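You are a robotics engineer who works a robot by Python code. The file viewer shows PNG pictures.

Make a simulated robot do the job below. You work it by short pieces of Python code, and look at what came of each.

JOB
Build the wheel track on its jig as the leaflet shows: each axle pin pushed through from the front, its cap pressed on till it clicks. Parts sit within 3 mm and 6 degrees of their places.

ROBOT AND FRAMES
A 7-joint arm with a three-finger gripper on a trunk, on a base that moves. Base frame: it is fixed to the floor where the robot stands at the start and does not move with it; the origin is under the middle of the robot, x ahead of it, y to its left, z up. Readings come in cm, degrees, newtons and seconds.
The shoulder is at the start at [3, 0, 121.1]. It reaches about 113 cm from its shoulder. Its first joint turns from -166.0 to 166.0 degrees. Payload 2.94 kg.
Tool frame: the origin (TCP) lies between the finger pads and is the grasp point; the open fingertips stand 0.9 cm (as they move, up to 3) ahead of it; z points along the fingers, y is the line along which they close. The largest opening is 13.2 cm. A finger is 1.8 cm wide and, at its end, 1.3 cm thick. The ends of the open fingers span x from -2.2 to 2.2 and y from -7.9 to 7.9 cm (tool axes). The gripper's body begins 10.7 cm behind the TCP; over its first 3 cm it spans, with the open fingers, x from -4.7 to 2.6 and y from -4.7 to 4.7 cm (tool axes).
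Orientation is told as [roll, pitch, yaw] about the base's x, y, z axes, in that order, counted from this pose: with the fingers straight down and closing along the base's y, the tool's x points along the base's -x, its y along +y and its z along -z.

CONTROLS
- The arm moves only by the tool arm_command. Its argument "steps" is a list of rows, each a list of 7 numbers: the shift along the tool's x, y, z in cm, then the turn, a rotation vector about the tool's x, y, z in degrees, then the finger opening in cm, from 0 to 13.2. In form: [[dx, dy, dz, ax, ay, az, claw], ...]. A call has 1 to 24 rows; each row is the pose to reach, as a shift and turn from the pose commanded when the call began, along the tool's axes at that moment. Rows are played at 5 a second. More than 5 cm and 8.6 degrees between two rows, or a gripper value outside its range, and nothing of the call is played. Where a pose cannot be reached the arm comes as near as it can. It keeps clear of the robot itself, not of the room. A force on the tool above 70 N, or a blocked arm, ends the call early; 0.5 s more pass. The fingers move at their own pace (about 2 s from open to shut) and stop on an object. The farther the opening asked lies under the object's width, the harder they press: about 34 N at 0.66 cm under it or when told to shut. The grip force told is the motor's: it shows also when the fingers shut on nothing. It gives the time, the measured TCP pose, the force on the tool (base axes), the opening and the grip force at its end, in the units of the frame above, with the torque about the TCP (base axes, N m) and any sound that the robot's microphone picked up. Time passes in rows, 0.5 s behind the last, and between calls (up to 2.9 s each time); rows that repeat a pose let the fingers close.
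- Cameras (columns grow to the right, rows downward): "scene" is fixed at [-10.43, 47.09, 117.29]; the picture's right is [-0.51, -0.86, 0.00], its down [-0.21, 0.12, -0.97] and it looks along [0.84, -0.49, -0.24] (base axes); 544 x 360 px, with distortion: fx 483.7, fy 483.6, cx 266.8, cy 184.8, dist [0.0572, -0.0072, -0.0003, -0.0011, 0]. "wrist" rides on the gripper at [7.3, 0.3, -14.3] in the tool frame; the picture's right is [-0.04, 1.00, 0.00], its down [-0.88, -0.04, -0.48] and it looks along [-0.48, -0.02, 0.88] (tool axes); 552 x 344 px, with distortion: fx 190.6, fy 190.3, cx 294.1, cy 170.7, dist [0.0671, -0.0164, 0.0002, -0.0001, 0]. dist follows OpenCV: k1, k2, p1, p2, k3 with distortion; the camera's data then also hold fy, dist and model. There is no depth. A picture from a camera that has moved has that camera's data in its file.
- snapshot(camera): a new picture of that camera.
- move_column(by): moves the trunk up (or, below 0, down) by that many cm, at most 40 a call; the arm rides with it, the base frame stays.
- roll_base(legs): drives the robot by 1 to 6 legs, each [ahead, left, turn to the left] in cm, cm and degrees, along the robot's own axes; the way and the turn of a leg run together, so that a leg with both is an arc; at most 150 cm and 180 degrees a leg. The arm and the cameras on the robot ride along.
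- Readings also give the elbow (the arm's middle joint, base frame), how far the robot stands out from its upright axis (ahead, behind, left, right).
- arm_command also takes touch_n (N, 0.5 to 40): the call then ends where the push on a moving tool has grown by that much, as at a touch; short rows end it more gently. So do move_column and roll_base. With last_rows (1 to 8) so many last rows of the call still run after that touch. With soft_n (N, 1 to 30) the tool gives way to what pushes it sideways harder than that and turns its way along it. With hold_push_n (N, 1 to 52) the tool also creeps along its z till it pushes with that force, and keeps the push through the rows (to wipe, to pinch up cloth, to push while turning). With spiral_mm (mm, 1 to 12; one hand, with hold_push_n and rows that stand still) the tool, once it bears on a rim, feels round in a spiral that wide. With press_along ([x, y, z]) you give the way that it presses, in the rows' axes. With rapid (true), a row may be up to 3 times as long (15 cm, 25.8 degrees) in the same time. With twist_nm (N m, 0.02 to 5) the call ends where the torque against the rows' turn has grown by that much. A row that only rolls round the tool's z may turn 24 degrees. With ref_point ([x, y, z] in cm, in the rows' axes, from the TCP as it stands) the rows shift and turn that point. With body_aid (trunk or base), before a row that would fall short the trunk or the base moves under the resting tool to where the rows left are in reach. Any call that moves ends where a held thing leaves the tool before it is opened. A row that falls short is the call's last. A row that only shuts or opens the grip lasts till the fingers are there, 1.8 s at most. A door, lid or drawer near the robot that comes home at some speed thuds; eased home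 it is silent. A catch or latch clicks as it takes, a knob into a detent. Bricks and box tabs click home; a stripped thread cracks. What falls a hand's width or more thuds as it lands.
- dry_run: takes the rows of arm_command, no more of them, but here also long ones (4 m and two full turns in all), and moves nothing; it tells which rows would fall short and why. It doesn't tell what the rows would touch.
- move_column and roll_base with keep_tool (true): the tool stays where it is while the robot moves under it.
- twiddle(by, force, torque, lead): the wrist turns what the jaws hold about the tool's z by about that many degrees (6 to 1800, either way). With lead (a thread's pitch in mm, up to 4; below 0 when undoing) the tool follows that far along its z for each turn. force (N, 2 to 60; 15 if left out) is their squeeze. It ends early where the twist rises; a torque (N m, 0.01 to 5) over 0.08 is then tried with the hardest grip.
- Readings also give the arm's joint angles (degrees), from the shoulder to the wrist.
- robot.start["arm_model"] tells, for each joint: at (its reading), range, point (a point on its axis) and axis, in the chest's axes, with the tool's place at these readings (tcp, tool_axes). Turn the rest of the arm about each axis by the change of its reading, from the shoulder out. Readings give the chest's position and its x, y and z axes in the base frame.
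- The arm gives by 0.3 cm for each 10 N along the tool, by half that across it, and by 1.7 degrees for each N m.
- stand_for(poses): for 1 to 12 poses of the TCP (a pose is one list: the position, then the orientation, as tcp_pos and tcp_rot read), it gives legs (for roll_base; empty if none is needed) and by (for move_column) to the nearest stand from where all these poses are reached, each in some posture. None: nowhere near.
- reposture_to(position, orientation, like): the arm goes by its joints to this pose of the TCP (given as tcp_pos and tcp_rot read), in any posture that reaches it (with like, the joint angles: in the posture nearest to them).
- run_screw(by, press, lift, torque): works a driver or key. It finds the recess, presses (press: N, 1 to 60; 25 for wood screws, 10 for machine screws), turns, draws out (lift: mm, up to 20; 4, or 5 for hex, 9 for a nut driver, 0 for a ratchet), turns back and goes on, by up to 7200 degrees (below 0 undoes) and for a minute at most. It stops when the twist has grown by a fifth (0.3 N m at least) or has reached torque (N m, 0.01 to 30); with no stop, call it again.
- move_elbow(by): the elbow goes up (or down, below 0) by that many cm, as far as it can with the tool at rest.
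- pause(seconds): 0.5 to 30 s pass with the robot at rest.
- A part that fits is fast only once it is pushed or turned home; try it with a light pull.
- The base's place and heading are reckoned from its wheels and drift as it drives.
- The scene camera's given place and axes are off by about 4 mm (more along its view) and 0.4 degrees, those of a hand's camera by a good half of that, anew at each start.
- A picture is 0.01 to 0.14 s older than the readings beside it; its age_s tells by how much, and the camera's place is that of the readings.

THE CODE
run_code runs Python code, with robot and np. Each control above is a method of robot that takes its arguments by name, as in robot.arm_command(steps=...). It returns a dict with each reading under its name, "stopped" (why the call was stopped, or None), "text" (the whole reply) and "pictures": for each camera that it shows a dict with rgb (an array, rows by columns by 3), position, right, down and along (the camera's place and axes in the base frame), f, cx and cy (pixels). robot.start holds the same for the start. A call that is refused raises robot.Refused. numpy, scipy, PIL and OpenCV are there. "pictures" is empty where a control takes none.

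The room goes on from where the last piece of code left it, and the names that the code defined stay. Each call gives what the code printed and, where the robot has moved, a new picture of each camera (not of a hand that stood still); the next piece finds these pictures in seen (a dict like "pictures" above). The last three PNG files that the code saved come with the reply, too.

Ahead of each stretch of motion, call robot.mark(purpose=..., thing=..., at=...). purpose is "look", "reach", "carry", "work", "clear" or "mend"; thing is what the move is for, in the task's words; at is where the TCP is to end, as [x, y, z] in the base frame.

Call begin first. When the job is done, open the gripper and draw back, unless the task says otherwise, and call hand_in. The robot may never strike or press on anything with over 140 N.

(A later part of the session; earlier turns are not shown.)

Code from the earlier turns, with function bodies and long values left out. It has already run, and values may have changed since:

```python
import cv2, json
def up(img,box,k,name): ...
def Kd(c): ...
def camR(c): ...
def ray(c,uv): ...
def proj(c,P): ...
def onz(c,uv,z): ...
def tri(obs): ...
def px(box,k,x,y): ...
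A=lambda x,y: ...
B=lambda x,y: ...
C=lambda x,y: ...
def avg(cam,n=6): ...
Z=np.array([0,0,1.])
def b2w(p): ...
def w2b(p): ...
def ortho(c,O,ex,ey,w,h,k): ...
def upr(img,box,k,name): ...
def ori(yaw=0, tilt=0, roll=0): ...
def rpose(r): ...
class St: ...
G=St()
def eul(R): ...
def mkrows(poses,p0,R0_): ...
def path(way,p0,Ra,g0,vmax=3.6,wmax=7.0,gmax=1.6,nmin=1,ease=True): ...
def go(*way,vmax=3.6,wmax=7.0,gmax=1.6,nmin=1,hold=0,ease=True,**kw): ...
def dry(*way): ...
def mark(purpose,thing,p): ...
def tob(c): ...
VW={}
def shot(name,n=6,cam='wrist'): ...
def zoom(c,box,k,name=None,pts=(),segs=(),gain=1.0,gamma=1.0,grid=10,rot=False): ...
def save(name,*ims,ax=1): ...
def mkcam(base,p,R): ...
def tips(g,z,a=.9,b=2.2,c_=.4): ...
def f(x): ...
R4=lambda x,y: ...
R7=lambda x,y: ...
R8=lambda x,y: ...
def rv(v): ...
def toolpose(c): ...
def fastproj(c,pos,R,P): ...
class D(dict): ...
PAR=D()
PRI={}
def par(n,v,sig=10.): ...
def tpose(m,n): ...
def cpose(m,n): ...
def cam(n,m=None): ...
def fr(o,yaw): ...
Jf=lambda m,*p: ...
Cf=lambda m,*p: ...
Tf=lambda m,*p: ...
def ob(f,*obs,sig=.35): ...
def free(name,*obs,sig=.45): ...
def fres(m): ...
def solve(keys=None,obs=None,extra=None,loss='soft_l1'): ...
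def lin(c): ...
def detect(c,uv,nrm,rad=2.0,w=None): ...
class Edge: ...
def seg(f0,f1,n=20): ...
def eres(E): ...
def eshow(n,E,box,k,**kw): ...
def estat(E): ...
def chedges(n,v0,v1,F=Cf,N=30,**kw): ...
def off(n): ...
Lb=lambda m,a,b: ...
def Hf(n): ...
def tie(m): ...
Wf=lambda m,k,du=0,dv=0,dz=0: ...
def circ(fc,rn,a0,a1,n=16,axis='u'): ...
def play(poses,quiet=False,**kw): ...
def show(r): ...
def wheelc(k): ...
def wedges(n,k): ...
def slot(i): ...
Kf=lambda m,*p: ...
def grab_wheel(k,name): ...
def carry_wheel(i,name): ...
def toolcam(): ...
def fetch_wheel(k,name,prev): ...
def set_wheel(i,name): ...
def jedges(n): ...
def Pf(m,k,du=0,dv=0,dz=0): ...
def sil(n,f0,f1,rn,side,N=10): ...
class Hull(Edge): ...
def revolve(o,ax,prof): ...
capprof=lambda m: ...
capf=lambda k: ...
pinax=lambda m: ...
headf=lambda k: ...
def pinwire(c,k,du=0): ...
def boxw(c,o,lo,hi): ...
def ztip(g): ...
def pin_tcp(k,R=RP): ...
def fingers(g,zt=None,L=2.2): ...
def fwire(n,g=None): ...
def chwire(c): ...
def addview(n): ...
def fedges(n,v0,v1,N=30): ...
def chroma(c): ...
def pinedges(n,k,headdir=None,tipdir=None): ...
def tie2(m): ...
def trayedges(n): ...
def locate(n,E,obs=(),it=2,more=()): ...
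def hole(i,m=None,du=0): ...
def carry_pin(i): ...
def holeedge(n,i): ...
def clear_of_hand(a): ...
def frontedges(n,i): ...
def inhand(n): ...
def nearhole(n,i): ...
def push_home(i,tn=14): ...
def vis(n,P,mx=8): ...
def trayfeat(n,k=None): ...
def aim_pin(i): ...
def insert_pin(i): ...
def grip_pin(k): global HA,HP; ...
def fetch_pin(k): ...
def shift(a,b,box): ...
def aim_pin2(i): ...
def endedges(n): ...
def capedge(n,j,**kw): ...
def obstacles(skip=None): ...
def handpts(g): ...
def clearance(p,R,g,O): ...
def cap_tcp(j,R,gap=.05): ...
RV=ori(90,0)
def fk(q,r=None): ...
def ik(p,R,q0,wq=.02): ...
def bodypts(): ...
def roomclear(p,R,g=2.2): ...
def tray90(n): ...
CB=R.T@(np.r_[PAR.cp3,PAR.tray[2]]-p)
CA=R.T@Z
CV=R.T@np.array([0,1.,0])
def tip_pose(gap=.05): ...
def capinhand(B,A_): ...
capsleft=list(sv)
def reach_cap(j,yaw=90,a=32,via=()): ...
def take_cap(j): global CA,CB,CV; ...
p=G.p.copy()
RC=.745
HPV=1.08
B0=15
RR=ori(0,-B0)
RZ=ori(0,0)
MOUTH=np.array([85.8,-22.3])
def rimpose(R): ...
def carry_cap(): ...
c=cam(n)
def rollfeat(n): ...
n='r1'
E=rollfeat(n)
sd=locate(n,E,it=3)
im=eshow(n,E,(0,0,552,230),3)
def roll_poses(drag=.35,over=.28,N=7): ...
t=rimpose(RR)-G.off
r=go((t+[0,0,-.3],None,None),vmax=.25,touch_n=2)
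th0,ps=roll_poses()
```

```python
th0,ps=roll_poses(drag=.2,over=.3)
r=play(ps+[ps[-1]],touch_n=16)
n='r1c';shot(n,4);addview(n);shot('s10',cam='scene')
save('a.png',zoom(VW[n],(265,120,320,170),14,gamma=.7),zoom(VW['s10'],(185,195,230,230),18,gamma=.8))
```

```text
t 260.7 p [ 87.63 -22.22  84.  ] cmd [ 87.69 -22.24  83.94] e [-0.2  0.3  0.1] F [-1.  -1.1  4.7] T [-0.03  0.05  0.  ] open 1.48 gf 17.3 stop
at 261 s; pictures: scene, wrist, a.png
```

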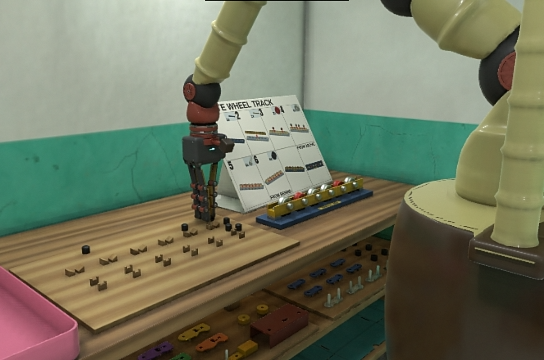

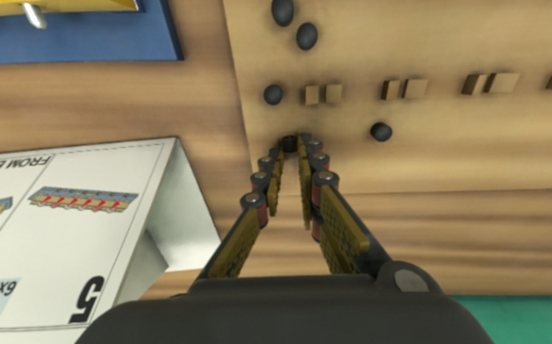

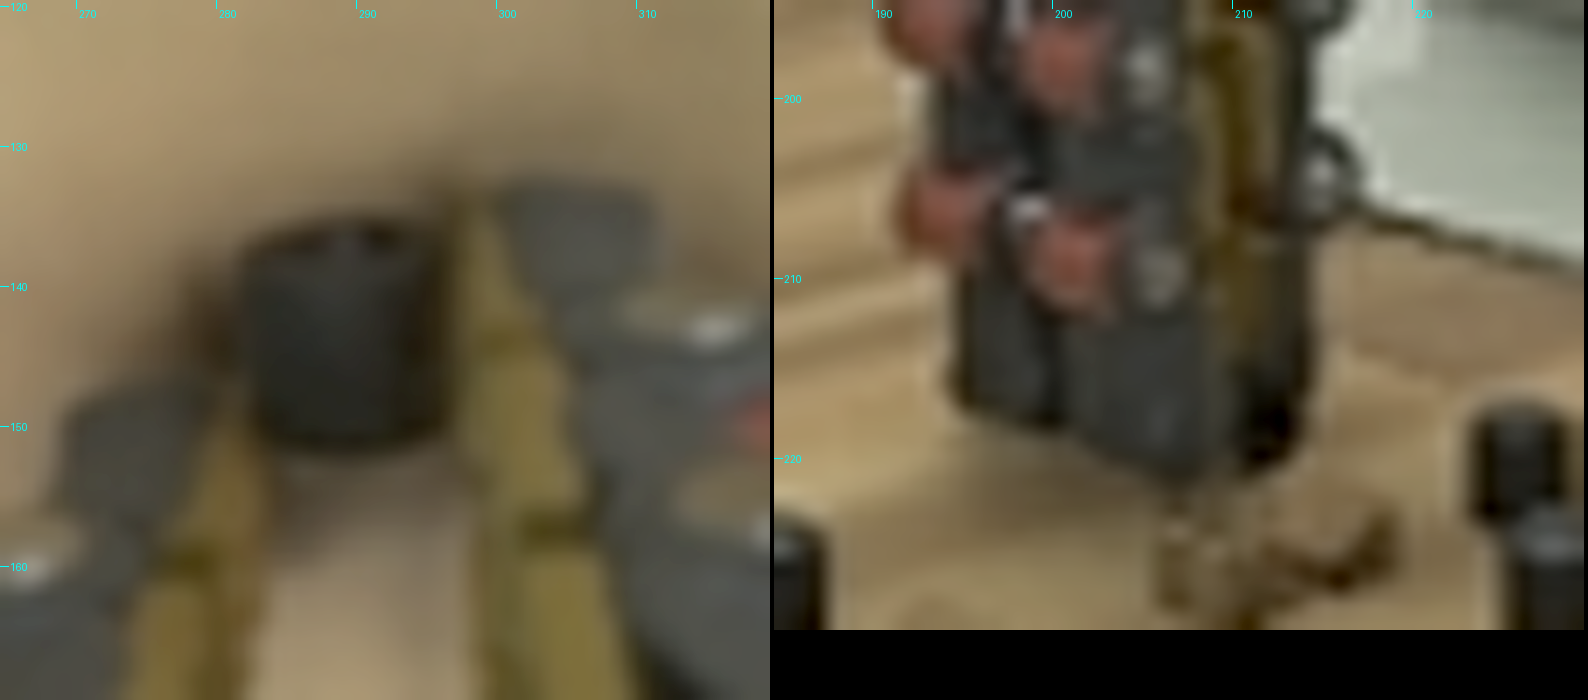

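```python
n='r1c';E=rollfeat(n);E.pop(4);sd=locate(n,E,it=3);estat(E);p,R=tpose(PAR,n);print(off(n),sd[n+'_p'],'tip over tray',(p+R@[0,0,ztip(1.45)+.17])[2]-PAR.tray[2])
def lying(th,um,v=None):
    t=np.radians(th);ax=np.array([np.sin(t),0,np.cos(t)]);b=np.array([um,p[1]-.05 if v is None else v,PAR.tray[2]+.72*np.sin(t)]);return b,ax
def hull2(c,P): h=cv2.convexHull(proj(c,P).astype(np.float32))[:,0];return list(h)+[h[0]]
c=cam(n);ims=[]
for th in(90,80,70):
    best=min(np.arange(85,87,.01),key=lambda um:abs(proj(c,revolve(*lying(th,um),capprof(PAR)))[:,1].min()-135.2))
    b,ax=lying(th,best);print(th,best,'mouth in hand',(R.T@(b-p)).round(2),'h1.08',(R.T@(b+1.08*ax-p)).round(2))
    ims.append(zoom(c,(275,128,305,160),18,gamma=.55,gain=1.3,segs=[hull2(c,revolve(b,ax,capprof(PAR))),(list(proj(c,revolve(b,ax,[(.72,0)]))),(255,0,0))]))
save('a.png',*ims)
save('b.png',zoom(c,(275,128,305,160),22,gamma=.6,gain=2.5),zoom(VW['r1b'],(275,128,305,160),22,gamma=.6,gain=2.5))
print(PAR.cr,PAR.ch,PAR.cc)
```

```text
[('r1c', 19, 0.33), ('r1c', 21, -0.19), ('r1c', 18, 0.36), ('r1c', 7, 0.06), ('r1c', 24, 0.19), ('r1c', 24, 0.14)]
(array([-0.07303787,  0.0227709 ,  0.0954052 ]), array([-0.42603567,  0.41566011,  0.10721499])) [0.01120755 0.0140383  0.0199192 ] tip over tray 0.2985147757262183
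90 85.80000000000041 mouth in hand [ 1.8  -0.03  2.72] h1.08 [ 0.72 -0.03  2.71]
80 85.67000000000034 mouth in hand [ 1.93 -0.03  2.73] h1.08 [ 0.87 -0.03  2.54]
70 85.63000000000032 mouth in hand [ 1.97 -0.03  2.77] h1.08 [ 0.96 -0.03  2.39]
0.7206631953544949 1.284485220230695 0.15779110607598928
at 261 s; pictures: a.png, b.png
```

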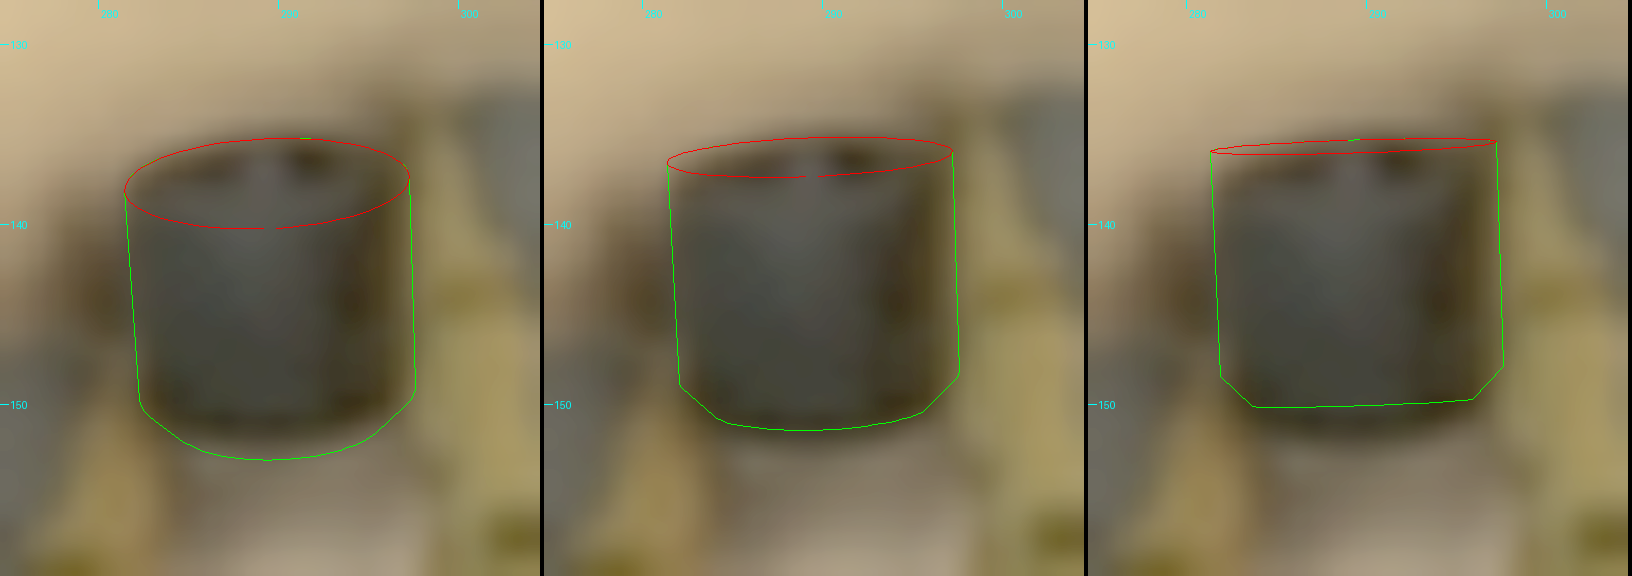

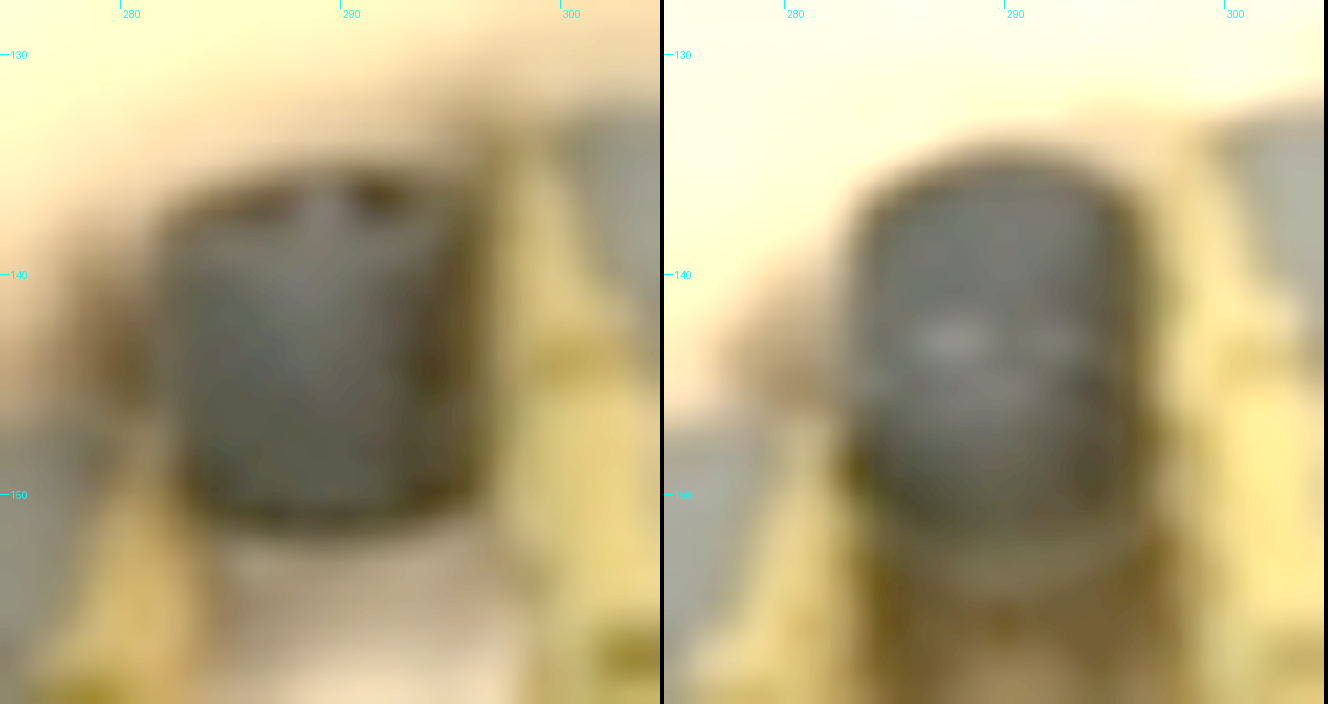

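```python
r=go((G.p+[.05,0,-.25],None,None),nmin=2,hold=2,ease=False)
n='r1d';shot(n,6);addview(n);E=rollfeat(n);E.pop(4);sd=locate(n,E,it=3);p,R=tpose(PAR,n);print(off(n),'tip over tray',(p+R@[0,0,ztip(1.45)+.17])[2]-PAR.tray[2])
def capfits(n):
    c=cam(n);ims=[];p,R=tpose(PAR,n)
    for th in(90,85,80):
        best=min(np.arange(85,87,.01),key=lambda um:abs(proj(c,revolve(*lying(th,um,p[1]-.05),capprof(PAR)))[:,1].max()-151.9))
        b,ax=lying(th,best,p[1]-.05);print(th,'mouth in hand',(R.T@(b-p)).round(2),'h1.08',(R.T@(b+1.08*ax-p)).round(2))
        ims.append(zoom(c,(275,128,305,160),18,gamma=.55,gain=1.3,segs=[hull2(c,revolve(b,ax,capprof(PAR))),(list(proj(c,revolve(b,ax,[(.72,0)]))),(255,0,0))]))
    save('a.png',*ims)
capfits(n)
save('b.png',zoom(VW[n],(275,128,305,160),22,gamma=.6,gain=2.5),zoom(VW['r1c'],(275,128,305,160),22,gamma=.6,gain=2.5))
```

```text
t 261.6 p [ 87.75 -22.27  84.01] cmd [ 87.74 -22.24  83.69] e [-0.2  0.4  0.2] F [-2.4  0.5  8.4] T [ 0.04  0.17 -0.03] open 1.48 gf 17.2 stop 
   | mean force: [-3.14, -0.54, 8.97]
(array([-0.04273567,  0.02094876,  0.3228664 ]), array([-0.37266777,  0.48802387,  0.11325762])) tip over tray 0.2759868291553289
90 mouth in hand [ 1.93 -0.03  2.7 ] h1.08 [ 0.85 -0.03  2.69]
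85 mouth in hand [ 1.92 -0.03  2.7 ] h1.08 [ 0.84 -0.03  2.6 ]
80 mouth in hand [ 1.9  -0.03  2.71] h1.08 [ 0.83 -0.03  2.52]
at 262 s; pictures: scene, wrist, a.png, b.png
```

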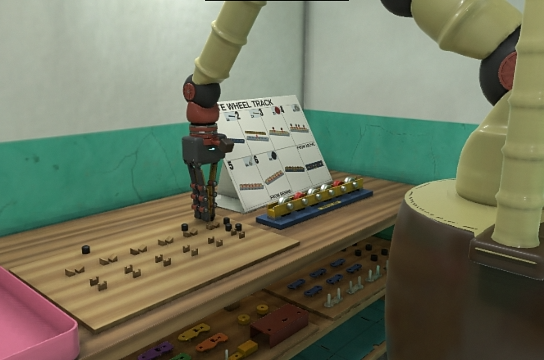

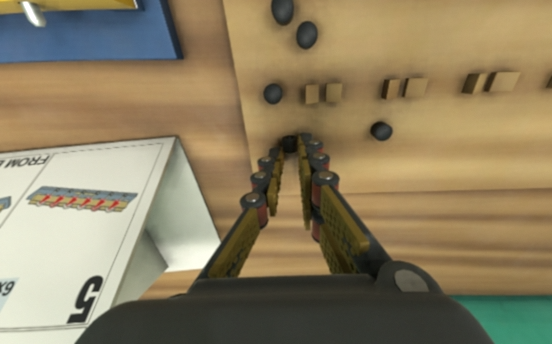

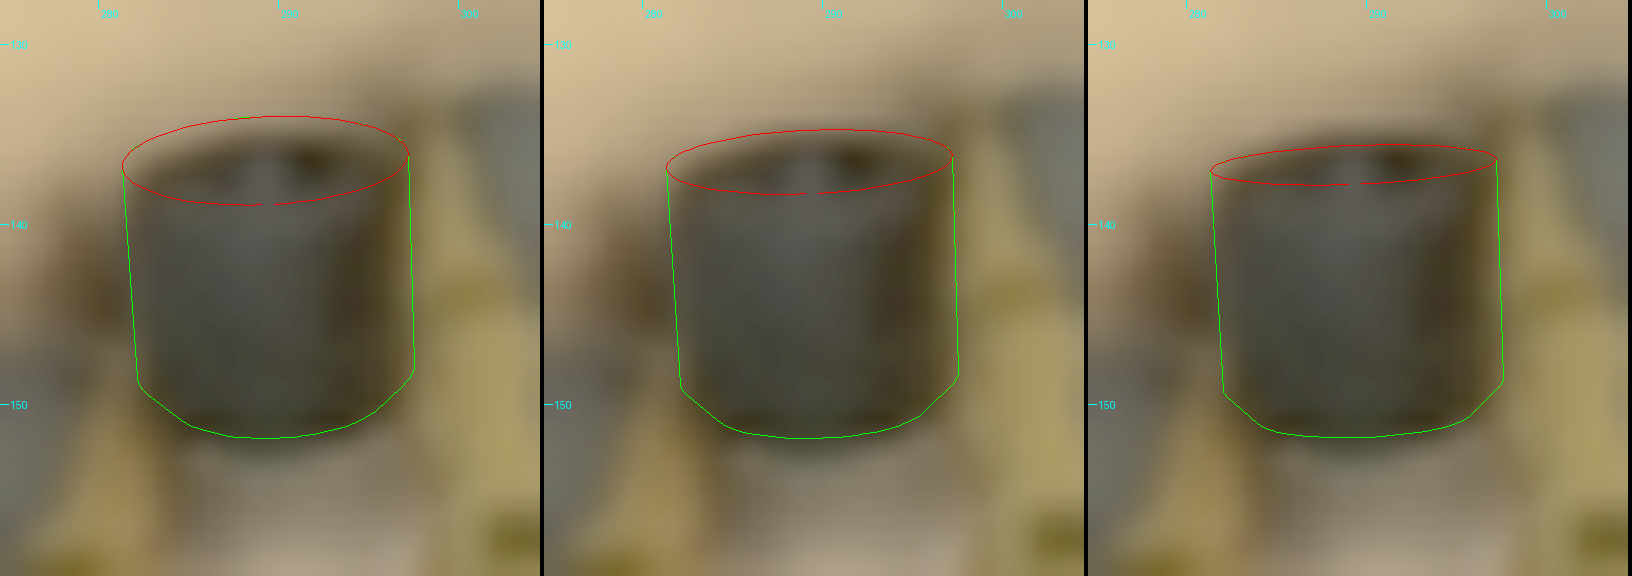

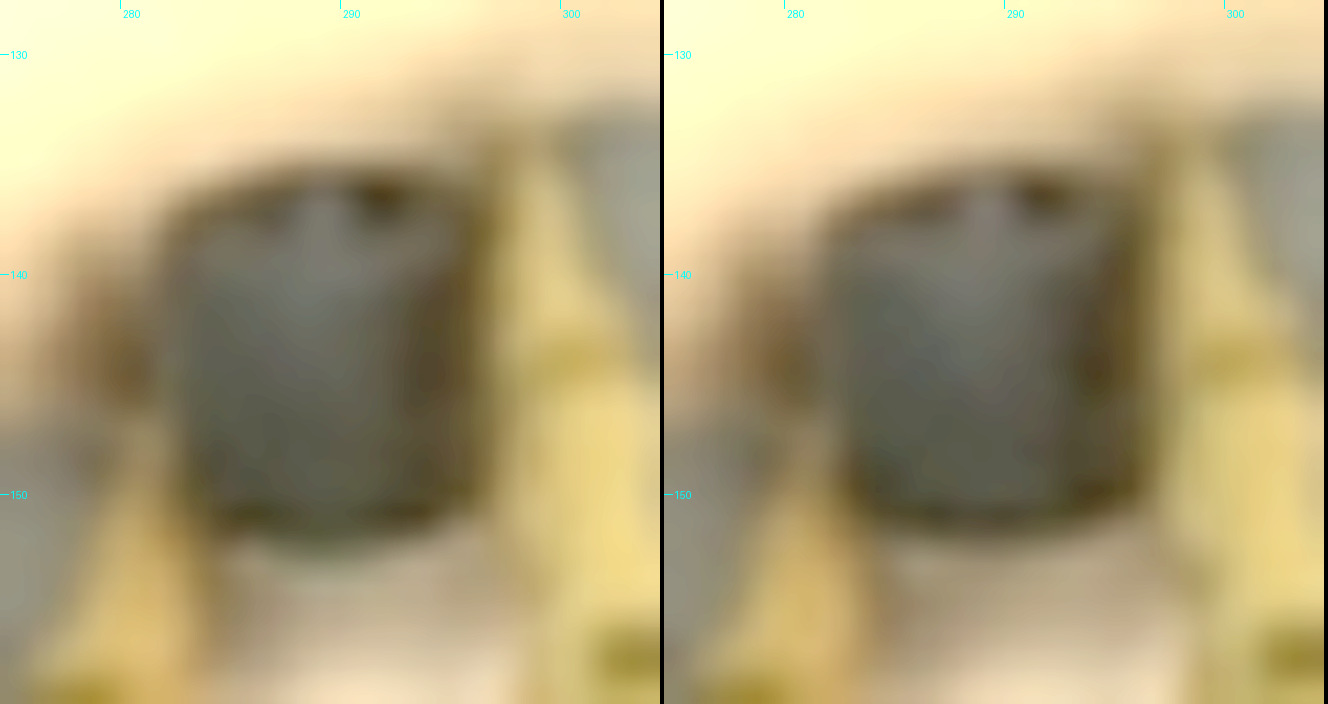

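```python
p,R=tpose(PAR,'r1d');MH=R.T@(np.array([p[0]-1.83,p[1]-.05,PAR.tray[2]+.745])-p);MA=R.T@np.array([1.,0,0]);print(MH,MA)
def pintip(i,m=None): m=m or PAR;return hole(i,m,m.pl-.88)+[0,0,-.03]
G.off=np.array([.05,0,0.])
def carry_to_pin(i,back=.55):
    t=pintip(i)+[back,0,0]-RZ@MH;mark('carry','cap',t);t=t-G.off;p=G.p.copy()
    way=[(p+[-.4,0,2.2],None,None),([82.4,-26.8,86.8],None,None)]
    way+=[([81.3,t[1]+2.2,t[2]+.1],None,None),(t,RZ,None)]
    return go(*way,vmax=3.2)
r=carry_to_pin(1);print(r['joint angles'])
n='t1';shot(n,8);addview(n);shot('s11',cam='scene');c=cam(n)
def pinw(c,i,du=0): return [list(proj(c,revolve(pintip(i)+[du,0,0],[1,0,0],[(r_,h)]))) for r_,h in((.19,0),(.35,-.4))]
save('a.png',zoom(c,(0,40,400,200),4,segs=sum([pinw(c,i) for i in(1,2,3)],[])+[list(proj(c,[Kf(PAR,u_,v,0) for v in np.linspace(-2,PAR.cl,30)])) for u_ in(-PAR.cw,PAR.cw)]))
save('b.png',zoom(c,(265,105,315,160),16,gamma=.7),zoom(VW['s11'],(255,180,305,225),16,gamma=.8))
```

```text
[ 1.80735835 -0.02905553  2.67523346] [-0.99996177 -0.00200438 -0.00851103]
t 263.8 p [ 80.32 -36.33  86.28] cmd [ 80.11 -36.3   86.4 ] e [-0.2  0.2  0.1] F [-0.2  0.5  0.5] T [ 0.02 -0.02  0.02] open 1.48 gf 17.4 stop 
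[7.6, 41.8, -2.1, 110.7, -0.3, 29.5, -7.5]
at 264 s; pictures: scene, wrist, a.png, b.png
```

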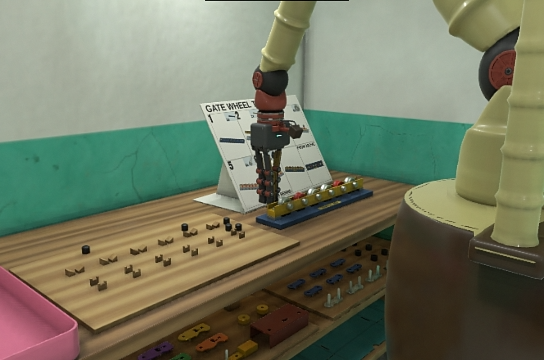

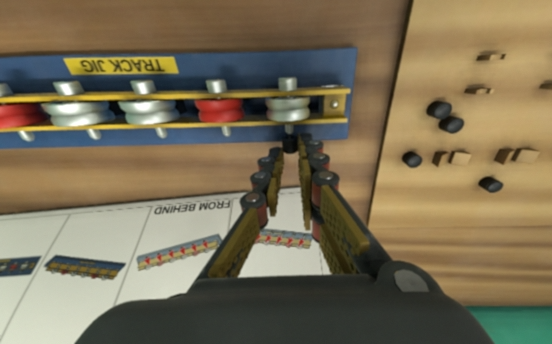

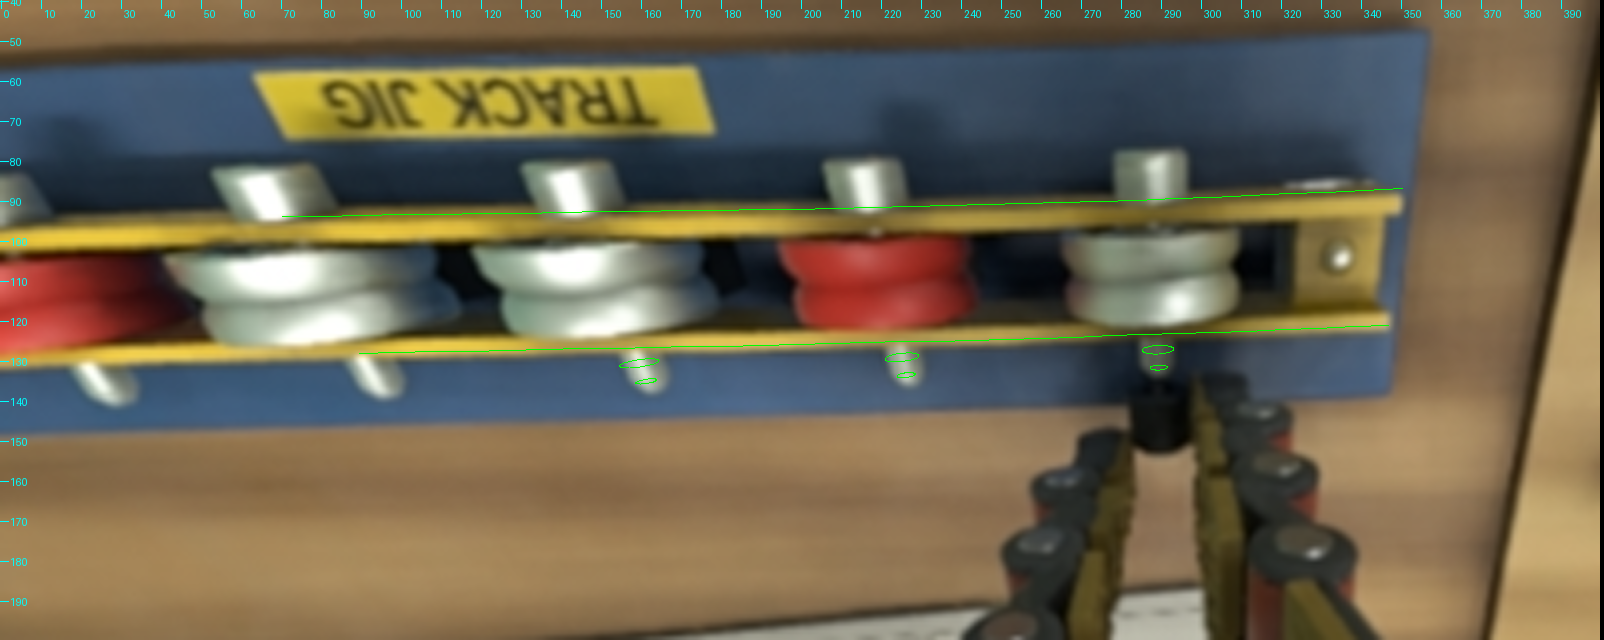

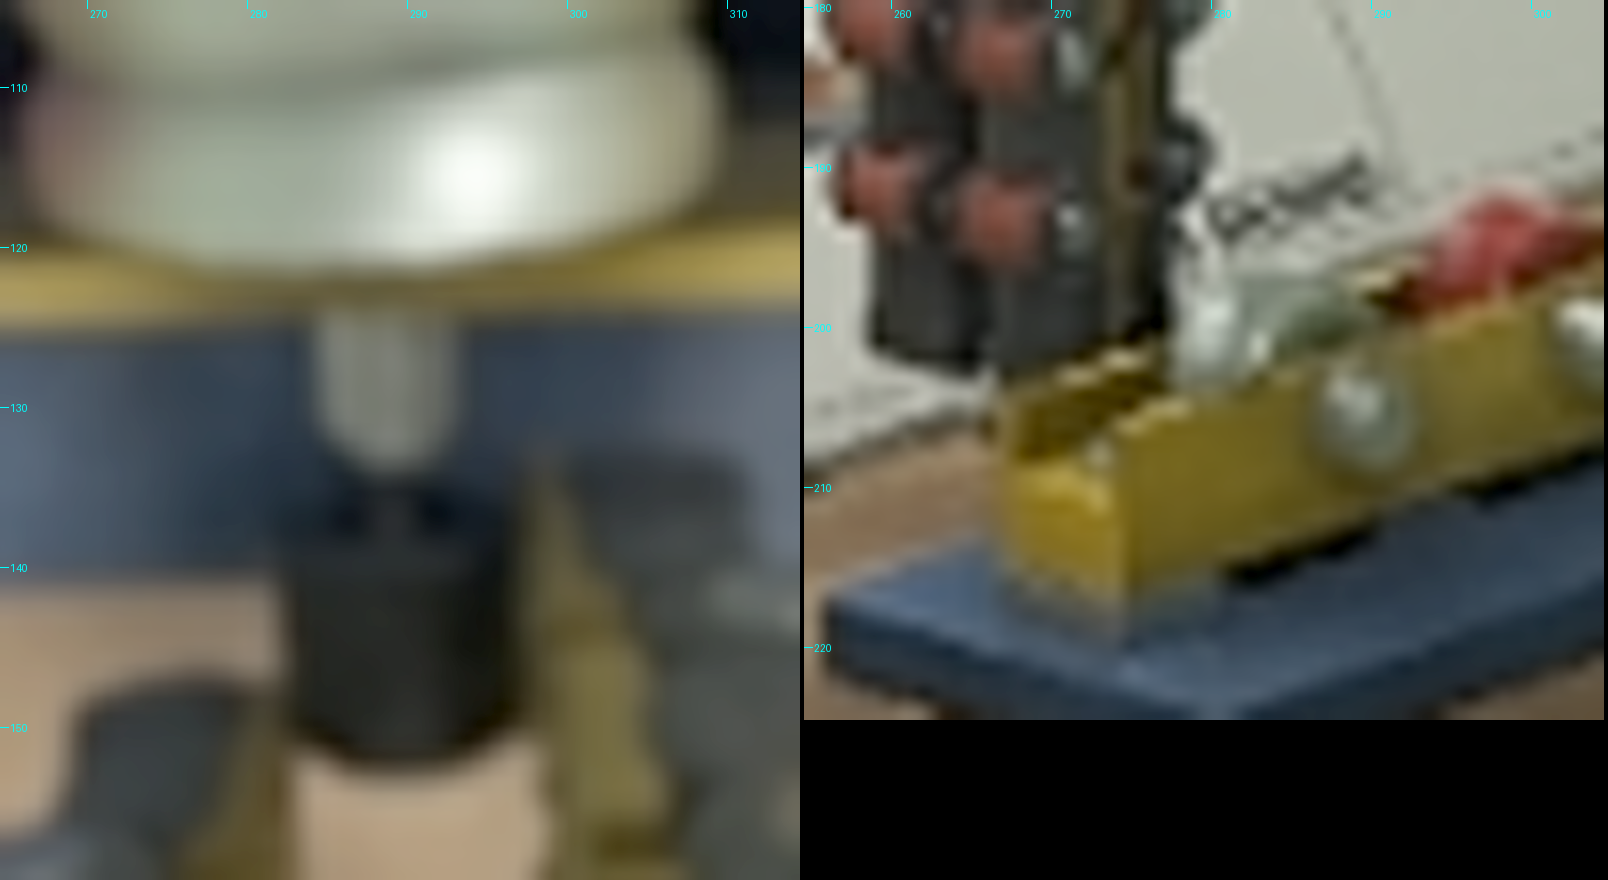

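```python
par('pz',-.03,.04);par('pu',0,.1)
for i in range(1,7): par('pu%d'%i,0,.03)
def pintip(i,m=None): m=m or PAR;return hole(i,m,m.pl-.88+m.pu+m['pu%d'%i])+[0,0,m.pz]
capped=[]
def topfeat(n,i,free=()):
    inpic=lambda a:clear_of_hand(a)&(a[:,1]>4);c=cam(n);v=(3.5-i)*5.6;a,b=max(-18.3,v-23),min(18.3,v+21);E=[]
    def between(e):
        def k(uv,e=e):
            P=e.fn(PAR)[0];ph=np.abs(((P[:,1]-PAR.K[1])/5.6)%1-.5);return inpic(uv)&(ph>.3)
        e.keep=k;return e
    E.append(between(Edge(n,seg(lambda m:Kf(m,m.cw,a,0),lambda m:Kf(m,m.cw,b,0),90),w=[-.7,-.5,.3],rad=2.5)))
    E.append(between(Edge(n,seg(lambda m:Kf(m,-m.cw,a,0),lambda m:Kf(m,-m.cw,b,0),90),w=[.7,.5,-.3],rad=2.5)))
    for e in E: e.w=-np.array(e.w) if 0 else np.array(e.w)
    E.append(Edge(n,seg(lambda m:Jf(m,m.jb,a,0),lambda m:Jf(m,m.jb,b,0),50),w=[1,.3,-.3],keep=inpic,rad=2.5))
    for sg in(1,-1): E.append(Edge(n,seg(lambda m,sg=sg:Jf(m,-3.5,sg*m.jl,0),lambda m,sg=sg:Jf(m,3.5,sg*m.jl,0),14),w=np.array([1,0,-.7])*sg,keep=inpic,rad=2.5,neff=2))
    for e in E[:3]: e.w=-np.array(e.w)
    for j in range(1,7):
        t=pintip(j)
        if abs(j-i)>4 or not(5<proj(c,t)[0,0]<545): continue
        hd=lambda m,j=j:revolve(pintip(j,m)-[m.pl,0,0],[1,0,0],[(m.rh,0),(m.rh,.6)])
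        E.append(Hull(n,hd,np.r_[-15:16:15,165:196:15,250:291:20],w=[-.6,-.5,-.2],rad=2.5,neff=3,sig=.4))
        if j not in capped and (j==i or vis(n,[t])):
            E.append(Hull(n,lambda m,j=j:revolve(pintip(j,m),[1,0,0],[(.17,0),(m.rs,-.4),(m.rs,-.55)]),np.arange(-10,191,20),w=[-.6,-.5,-.1],rad=2.5,neff=3,sig=.4))
    return E
n='t1';E=topfeat(n,1)
for e in E:e.find()
estat(E)
sd=locate(n,E,it=3,more=['pz','pu']+['pu%d'%j for j in range(1,6)]);estat(E);print(off(n),sd[n+'_p'],PAR.pz,PAR.pu,[round(PAR['pu%d'%j],2) for j in range(1,7)])
p,R=tpose(PAR,n);print('mouth-tip',p+R@MH-pintip(1),'axis',R@MA)
save('a.png',eshow(n,E,(0,40,400,170),4),zoom(VW[n],(265,110,315,160),14,gamma=.7,segs=[hull2(toolcam(),revolve(MH,MA,capprof(PAR))),list(proj(toolcam(),revolve(MH,MA,[(.37,0)])))]+pinw(cam(n),1)),ax=0)
```

```text
[('t1', 36, -0.97), ('t1', 34, -1.29), ('t1', 43, -0.34), ('t1', 14, 0.83), ('t1', 0, None), ('t1', 8, -0.8), ('t1', 11, 0.94), ('t1', 8, -1.75), ('t1', 9, 0.78), ('t1', 6, 0.52), ('t1', 9, 0.48), ('t1', 2, -0.95), ('t1', 7, -1.12), ('t1', 0, None), ('t1', 3, 0.13)]
[('t1', 36, -0.08), ('t1', 26, -0.09), ('t1', 43, 0.18), ('t1', 14, 0.23), ('t1', 0, None), ('t1', 9, 0.42), ('t1', 11, 0.25), ('t1', 9, 0.37), ('t1', 9, 0.14), ('t1', 9, 0.51), ('t1', 11, 0.21), ('t1', 9, 0.7), ('t1', 11, 0.31), ('t1', 5, 0.13), ('t1', 11, -0.07)]
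(array([ 0.02613862, -0.04232786, -0.08538768]), array([-0.62112517,  0.2127956 ,  0.05668465])) [0.01217306 0.01445217 0.03587154] -0.041781474814017415 0.04510349512736541 [np.float64(-0.0), np.float64(0.0), np.float64(-0.01), np.float64(0.0), np.float64(0.01), 0.0]
mouth-tip [ 0.47611717 -0.07301625 -0.0663936 ] axis [ 9.99987973e-01 -9.42837690e-04  4.81306984e-03]
at 264 s; pictures: a.png
```

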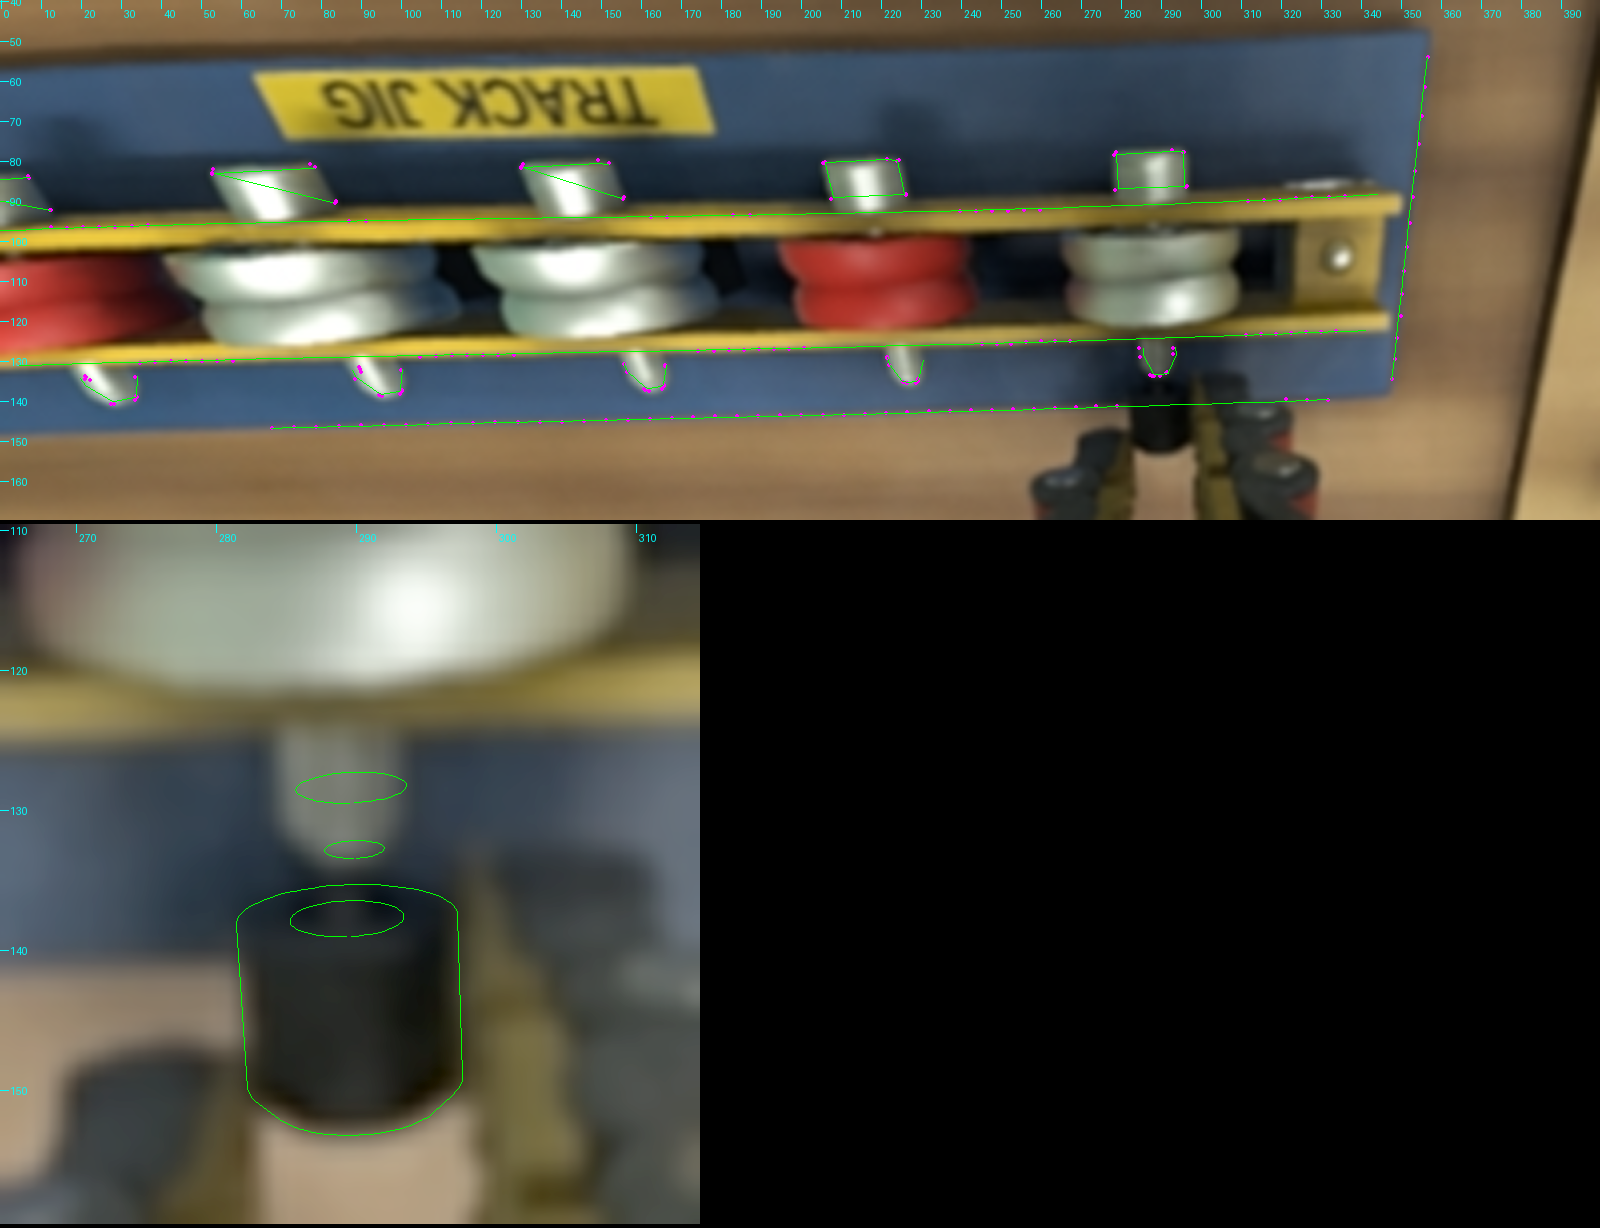

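```python
G.off=off('t1')[0];G.t0=G.p+[0,0,.04]
mark('work','cap',G.t0+[-1.05,0,0])
r=go((G.t0+[-.3,0,0],None,None),(G.t0+[-.88,0,0],None,None),vmax=.15,touch_n=3,hold=0)
n='t1b';shot(n,8);addview(n)
save('a.png',*[zoom(VW[k],(262,70,318,160),14,gamma=.7) for k in('t1','t1b')])
```

```text
t 265.6 p [ 79.33 -36.42  86.41] cmd [ 79.23 -36.3   86.44] e [-0.2  0.1  0.2] F [-0.3  0.3 -0.2] T [ 0.02 -0.01  0.03] open 1.48 gf 17.0 stop
at 266 s; pictures: scene, wrist, a.png
```

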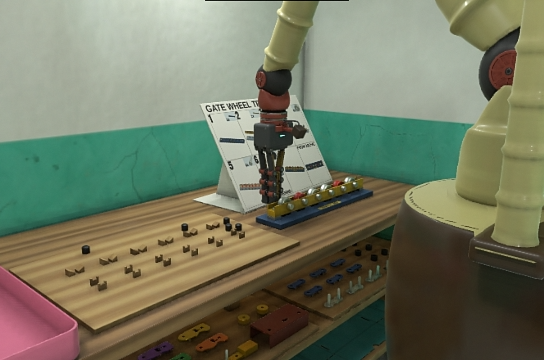

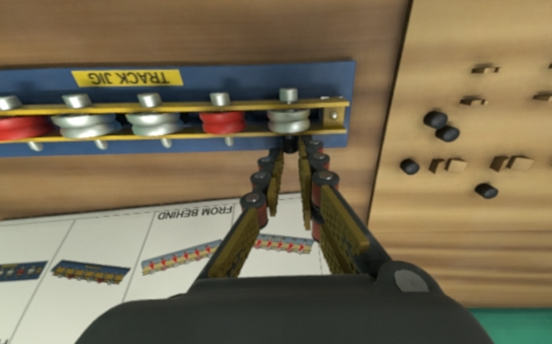

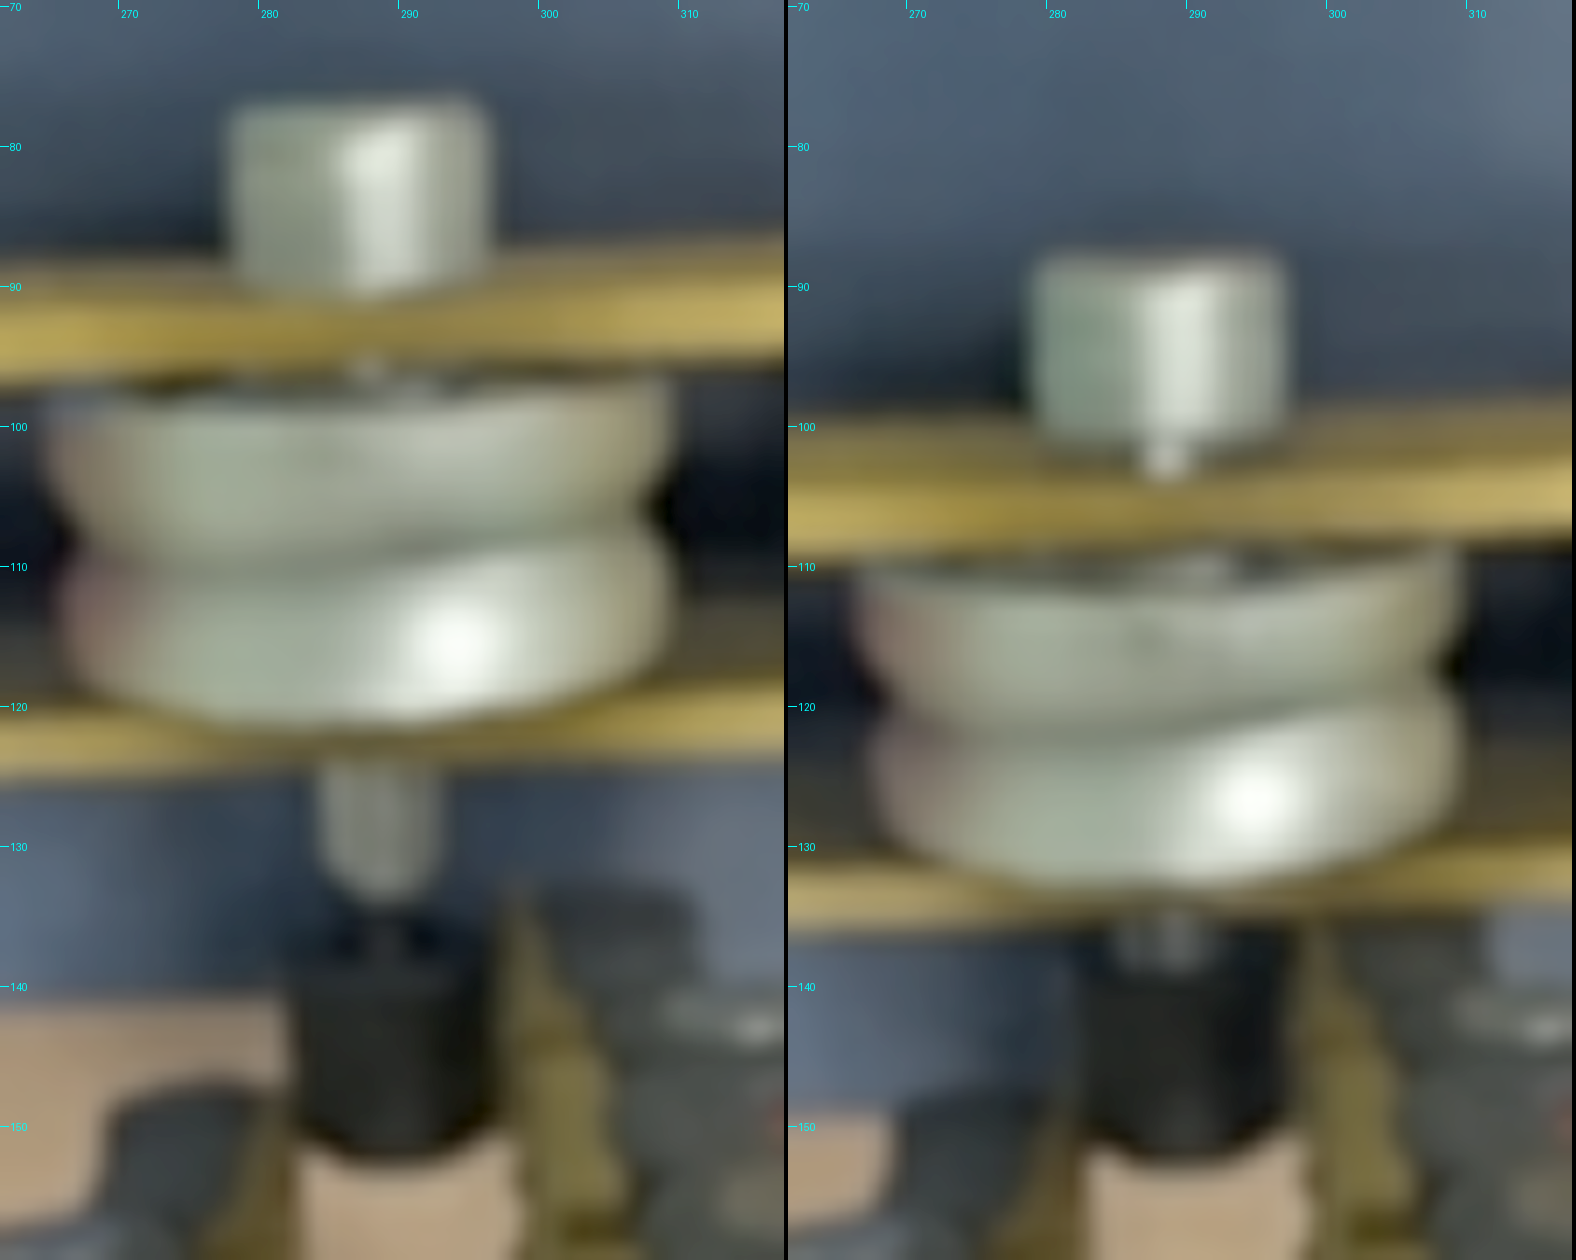

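```python
def tops(n,i):
    E=topfeat(n,i)
    if i<=2: E+=[capedge(n,k) for k in capsleft if vis(n,capf(k)(PAR)[::9])]
    return E
def headedge(n,i): 
    return Hull(n,lambda m:revolve(pintip(i,m)-[m.pl,0,0]+np.r_[m[n+'_d'],0],[1,0,0],[(m.rh,0),(m.rh,.6)]),np.r_[-10:11:5,170:191:5,255:286:10],w=[-.6,-.5,-.2],rad=2.5,neff=6,sig=.25)
def capedge_h(n): 
    return Hull(n,lambda m:(lambda p,R:p+revolve(MH+np.r_[m[n+'_c'],0],MA,capprof(m))@R.T)(*tpose(m,n)),np.r_[50:131:10,160:186:5],w=[.6,.5,.4],rad=2.,neff=5,sig=.25)
def measure(n,i,engaged=True):
    sv=list(capped)
    if engaged: capped.append(i)
    E=tops(n,i);capped[:]=sv
    E=[e for e in E if not(isinstance(e,Hull) and abs(e.fn(PAR)[:,1].mean()-hole(i)[1])<1 and e.fn(PAR)[:,0].mean()<75)]
    sd=locate(n,E,it=3)
    par(n+'_d',[0,0],[.5,.2]);par(n+'_c',[0,0],[.1,.1]);Eh=[headedge(n,i),capedge_h(n)]
    for _ in range(4):
        for e in Eh:e.find()
        solve([n+'_d',n+'_c'],[],[eres(Eh)])
    p,R=tpose(PAR,n);d=p+R@(MH+np.r_[PAR[n+'_c'],0])-pintip(i)-np.r_[PAR[n+'_d'],0]
    print(n,'off',np.round(off(n),2).tolist(),'pin shift',PAR[n+'_d'].round(3),'cap shift',PAR[n+'_c'].round(3),'mouth-tip',d.round(3))
    return d,E+Eh
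for n in('t1','t1b'): d,E=measure(n,1,n!='t1')
save('a.png',eshow('t1b',E,(0,40,552,200),3),np.concatenate([zoom(VW['t1b'],(275,126,305,158),20,gamma=.7,gain=2.5),eshow('t1b',E[-2:],(265,82,315,162),8,gamma=.7)],1),ax=0)
```

```text
t1 off [[0.02, -0.05, -0.03], [-0.48, 0.14, 0.03]] pin shift [-0.026 -0.007] cap shift [0.01  0.014] mouth-tip [ 0.493 -0.048 -0.014]
t1b off [[-0.04, -0.1, 0.02], [-0.38, 0.04, 0.05]] pin shift [-0.165 -0.033] cap shift [0.007 0.002] mouth-tip [-0.309 -0.081  0.07 ]
at 266 s; pictures: a.png
```

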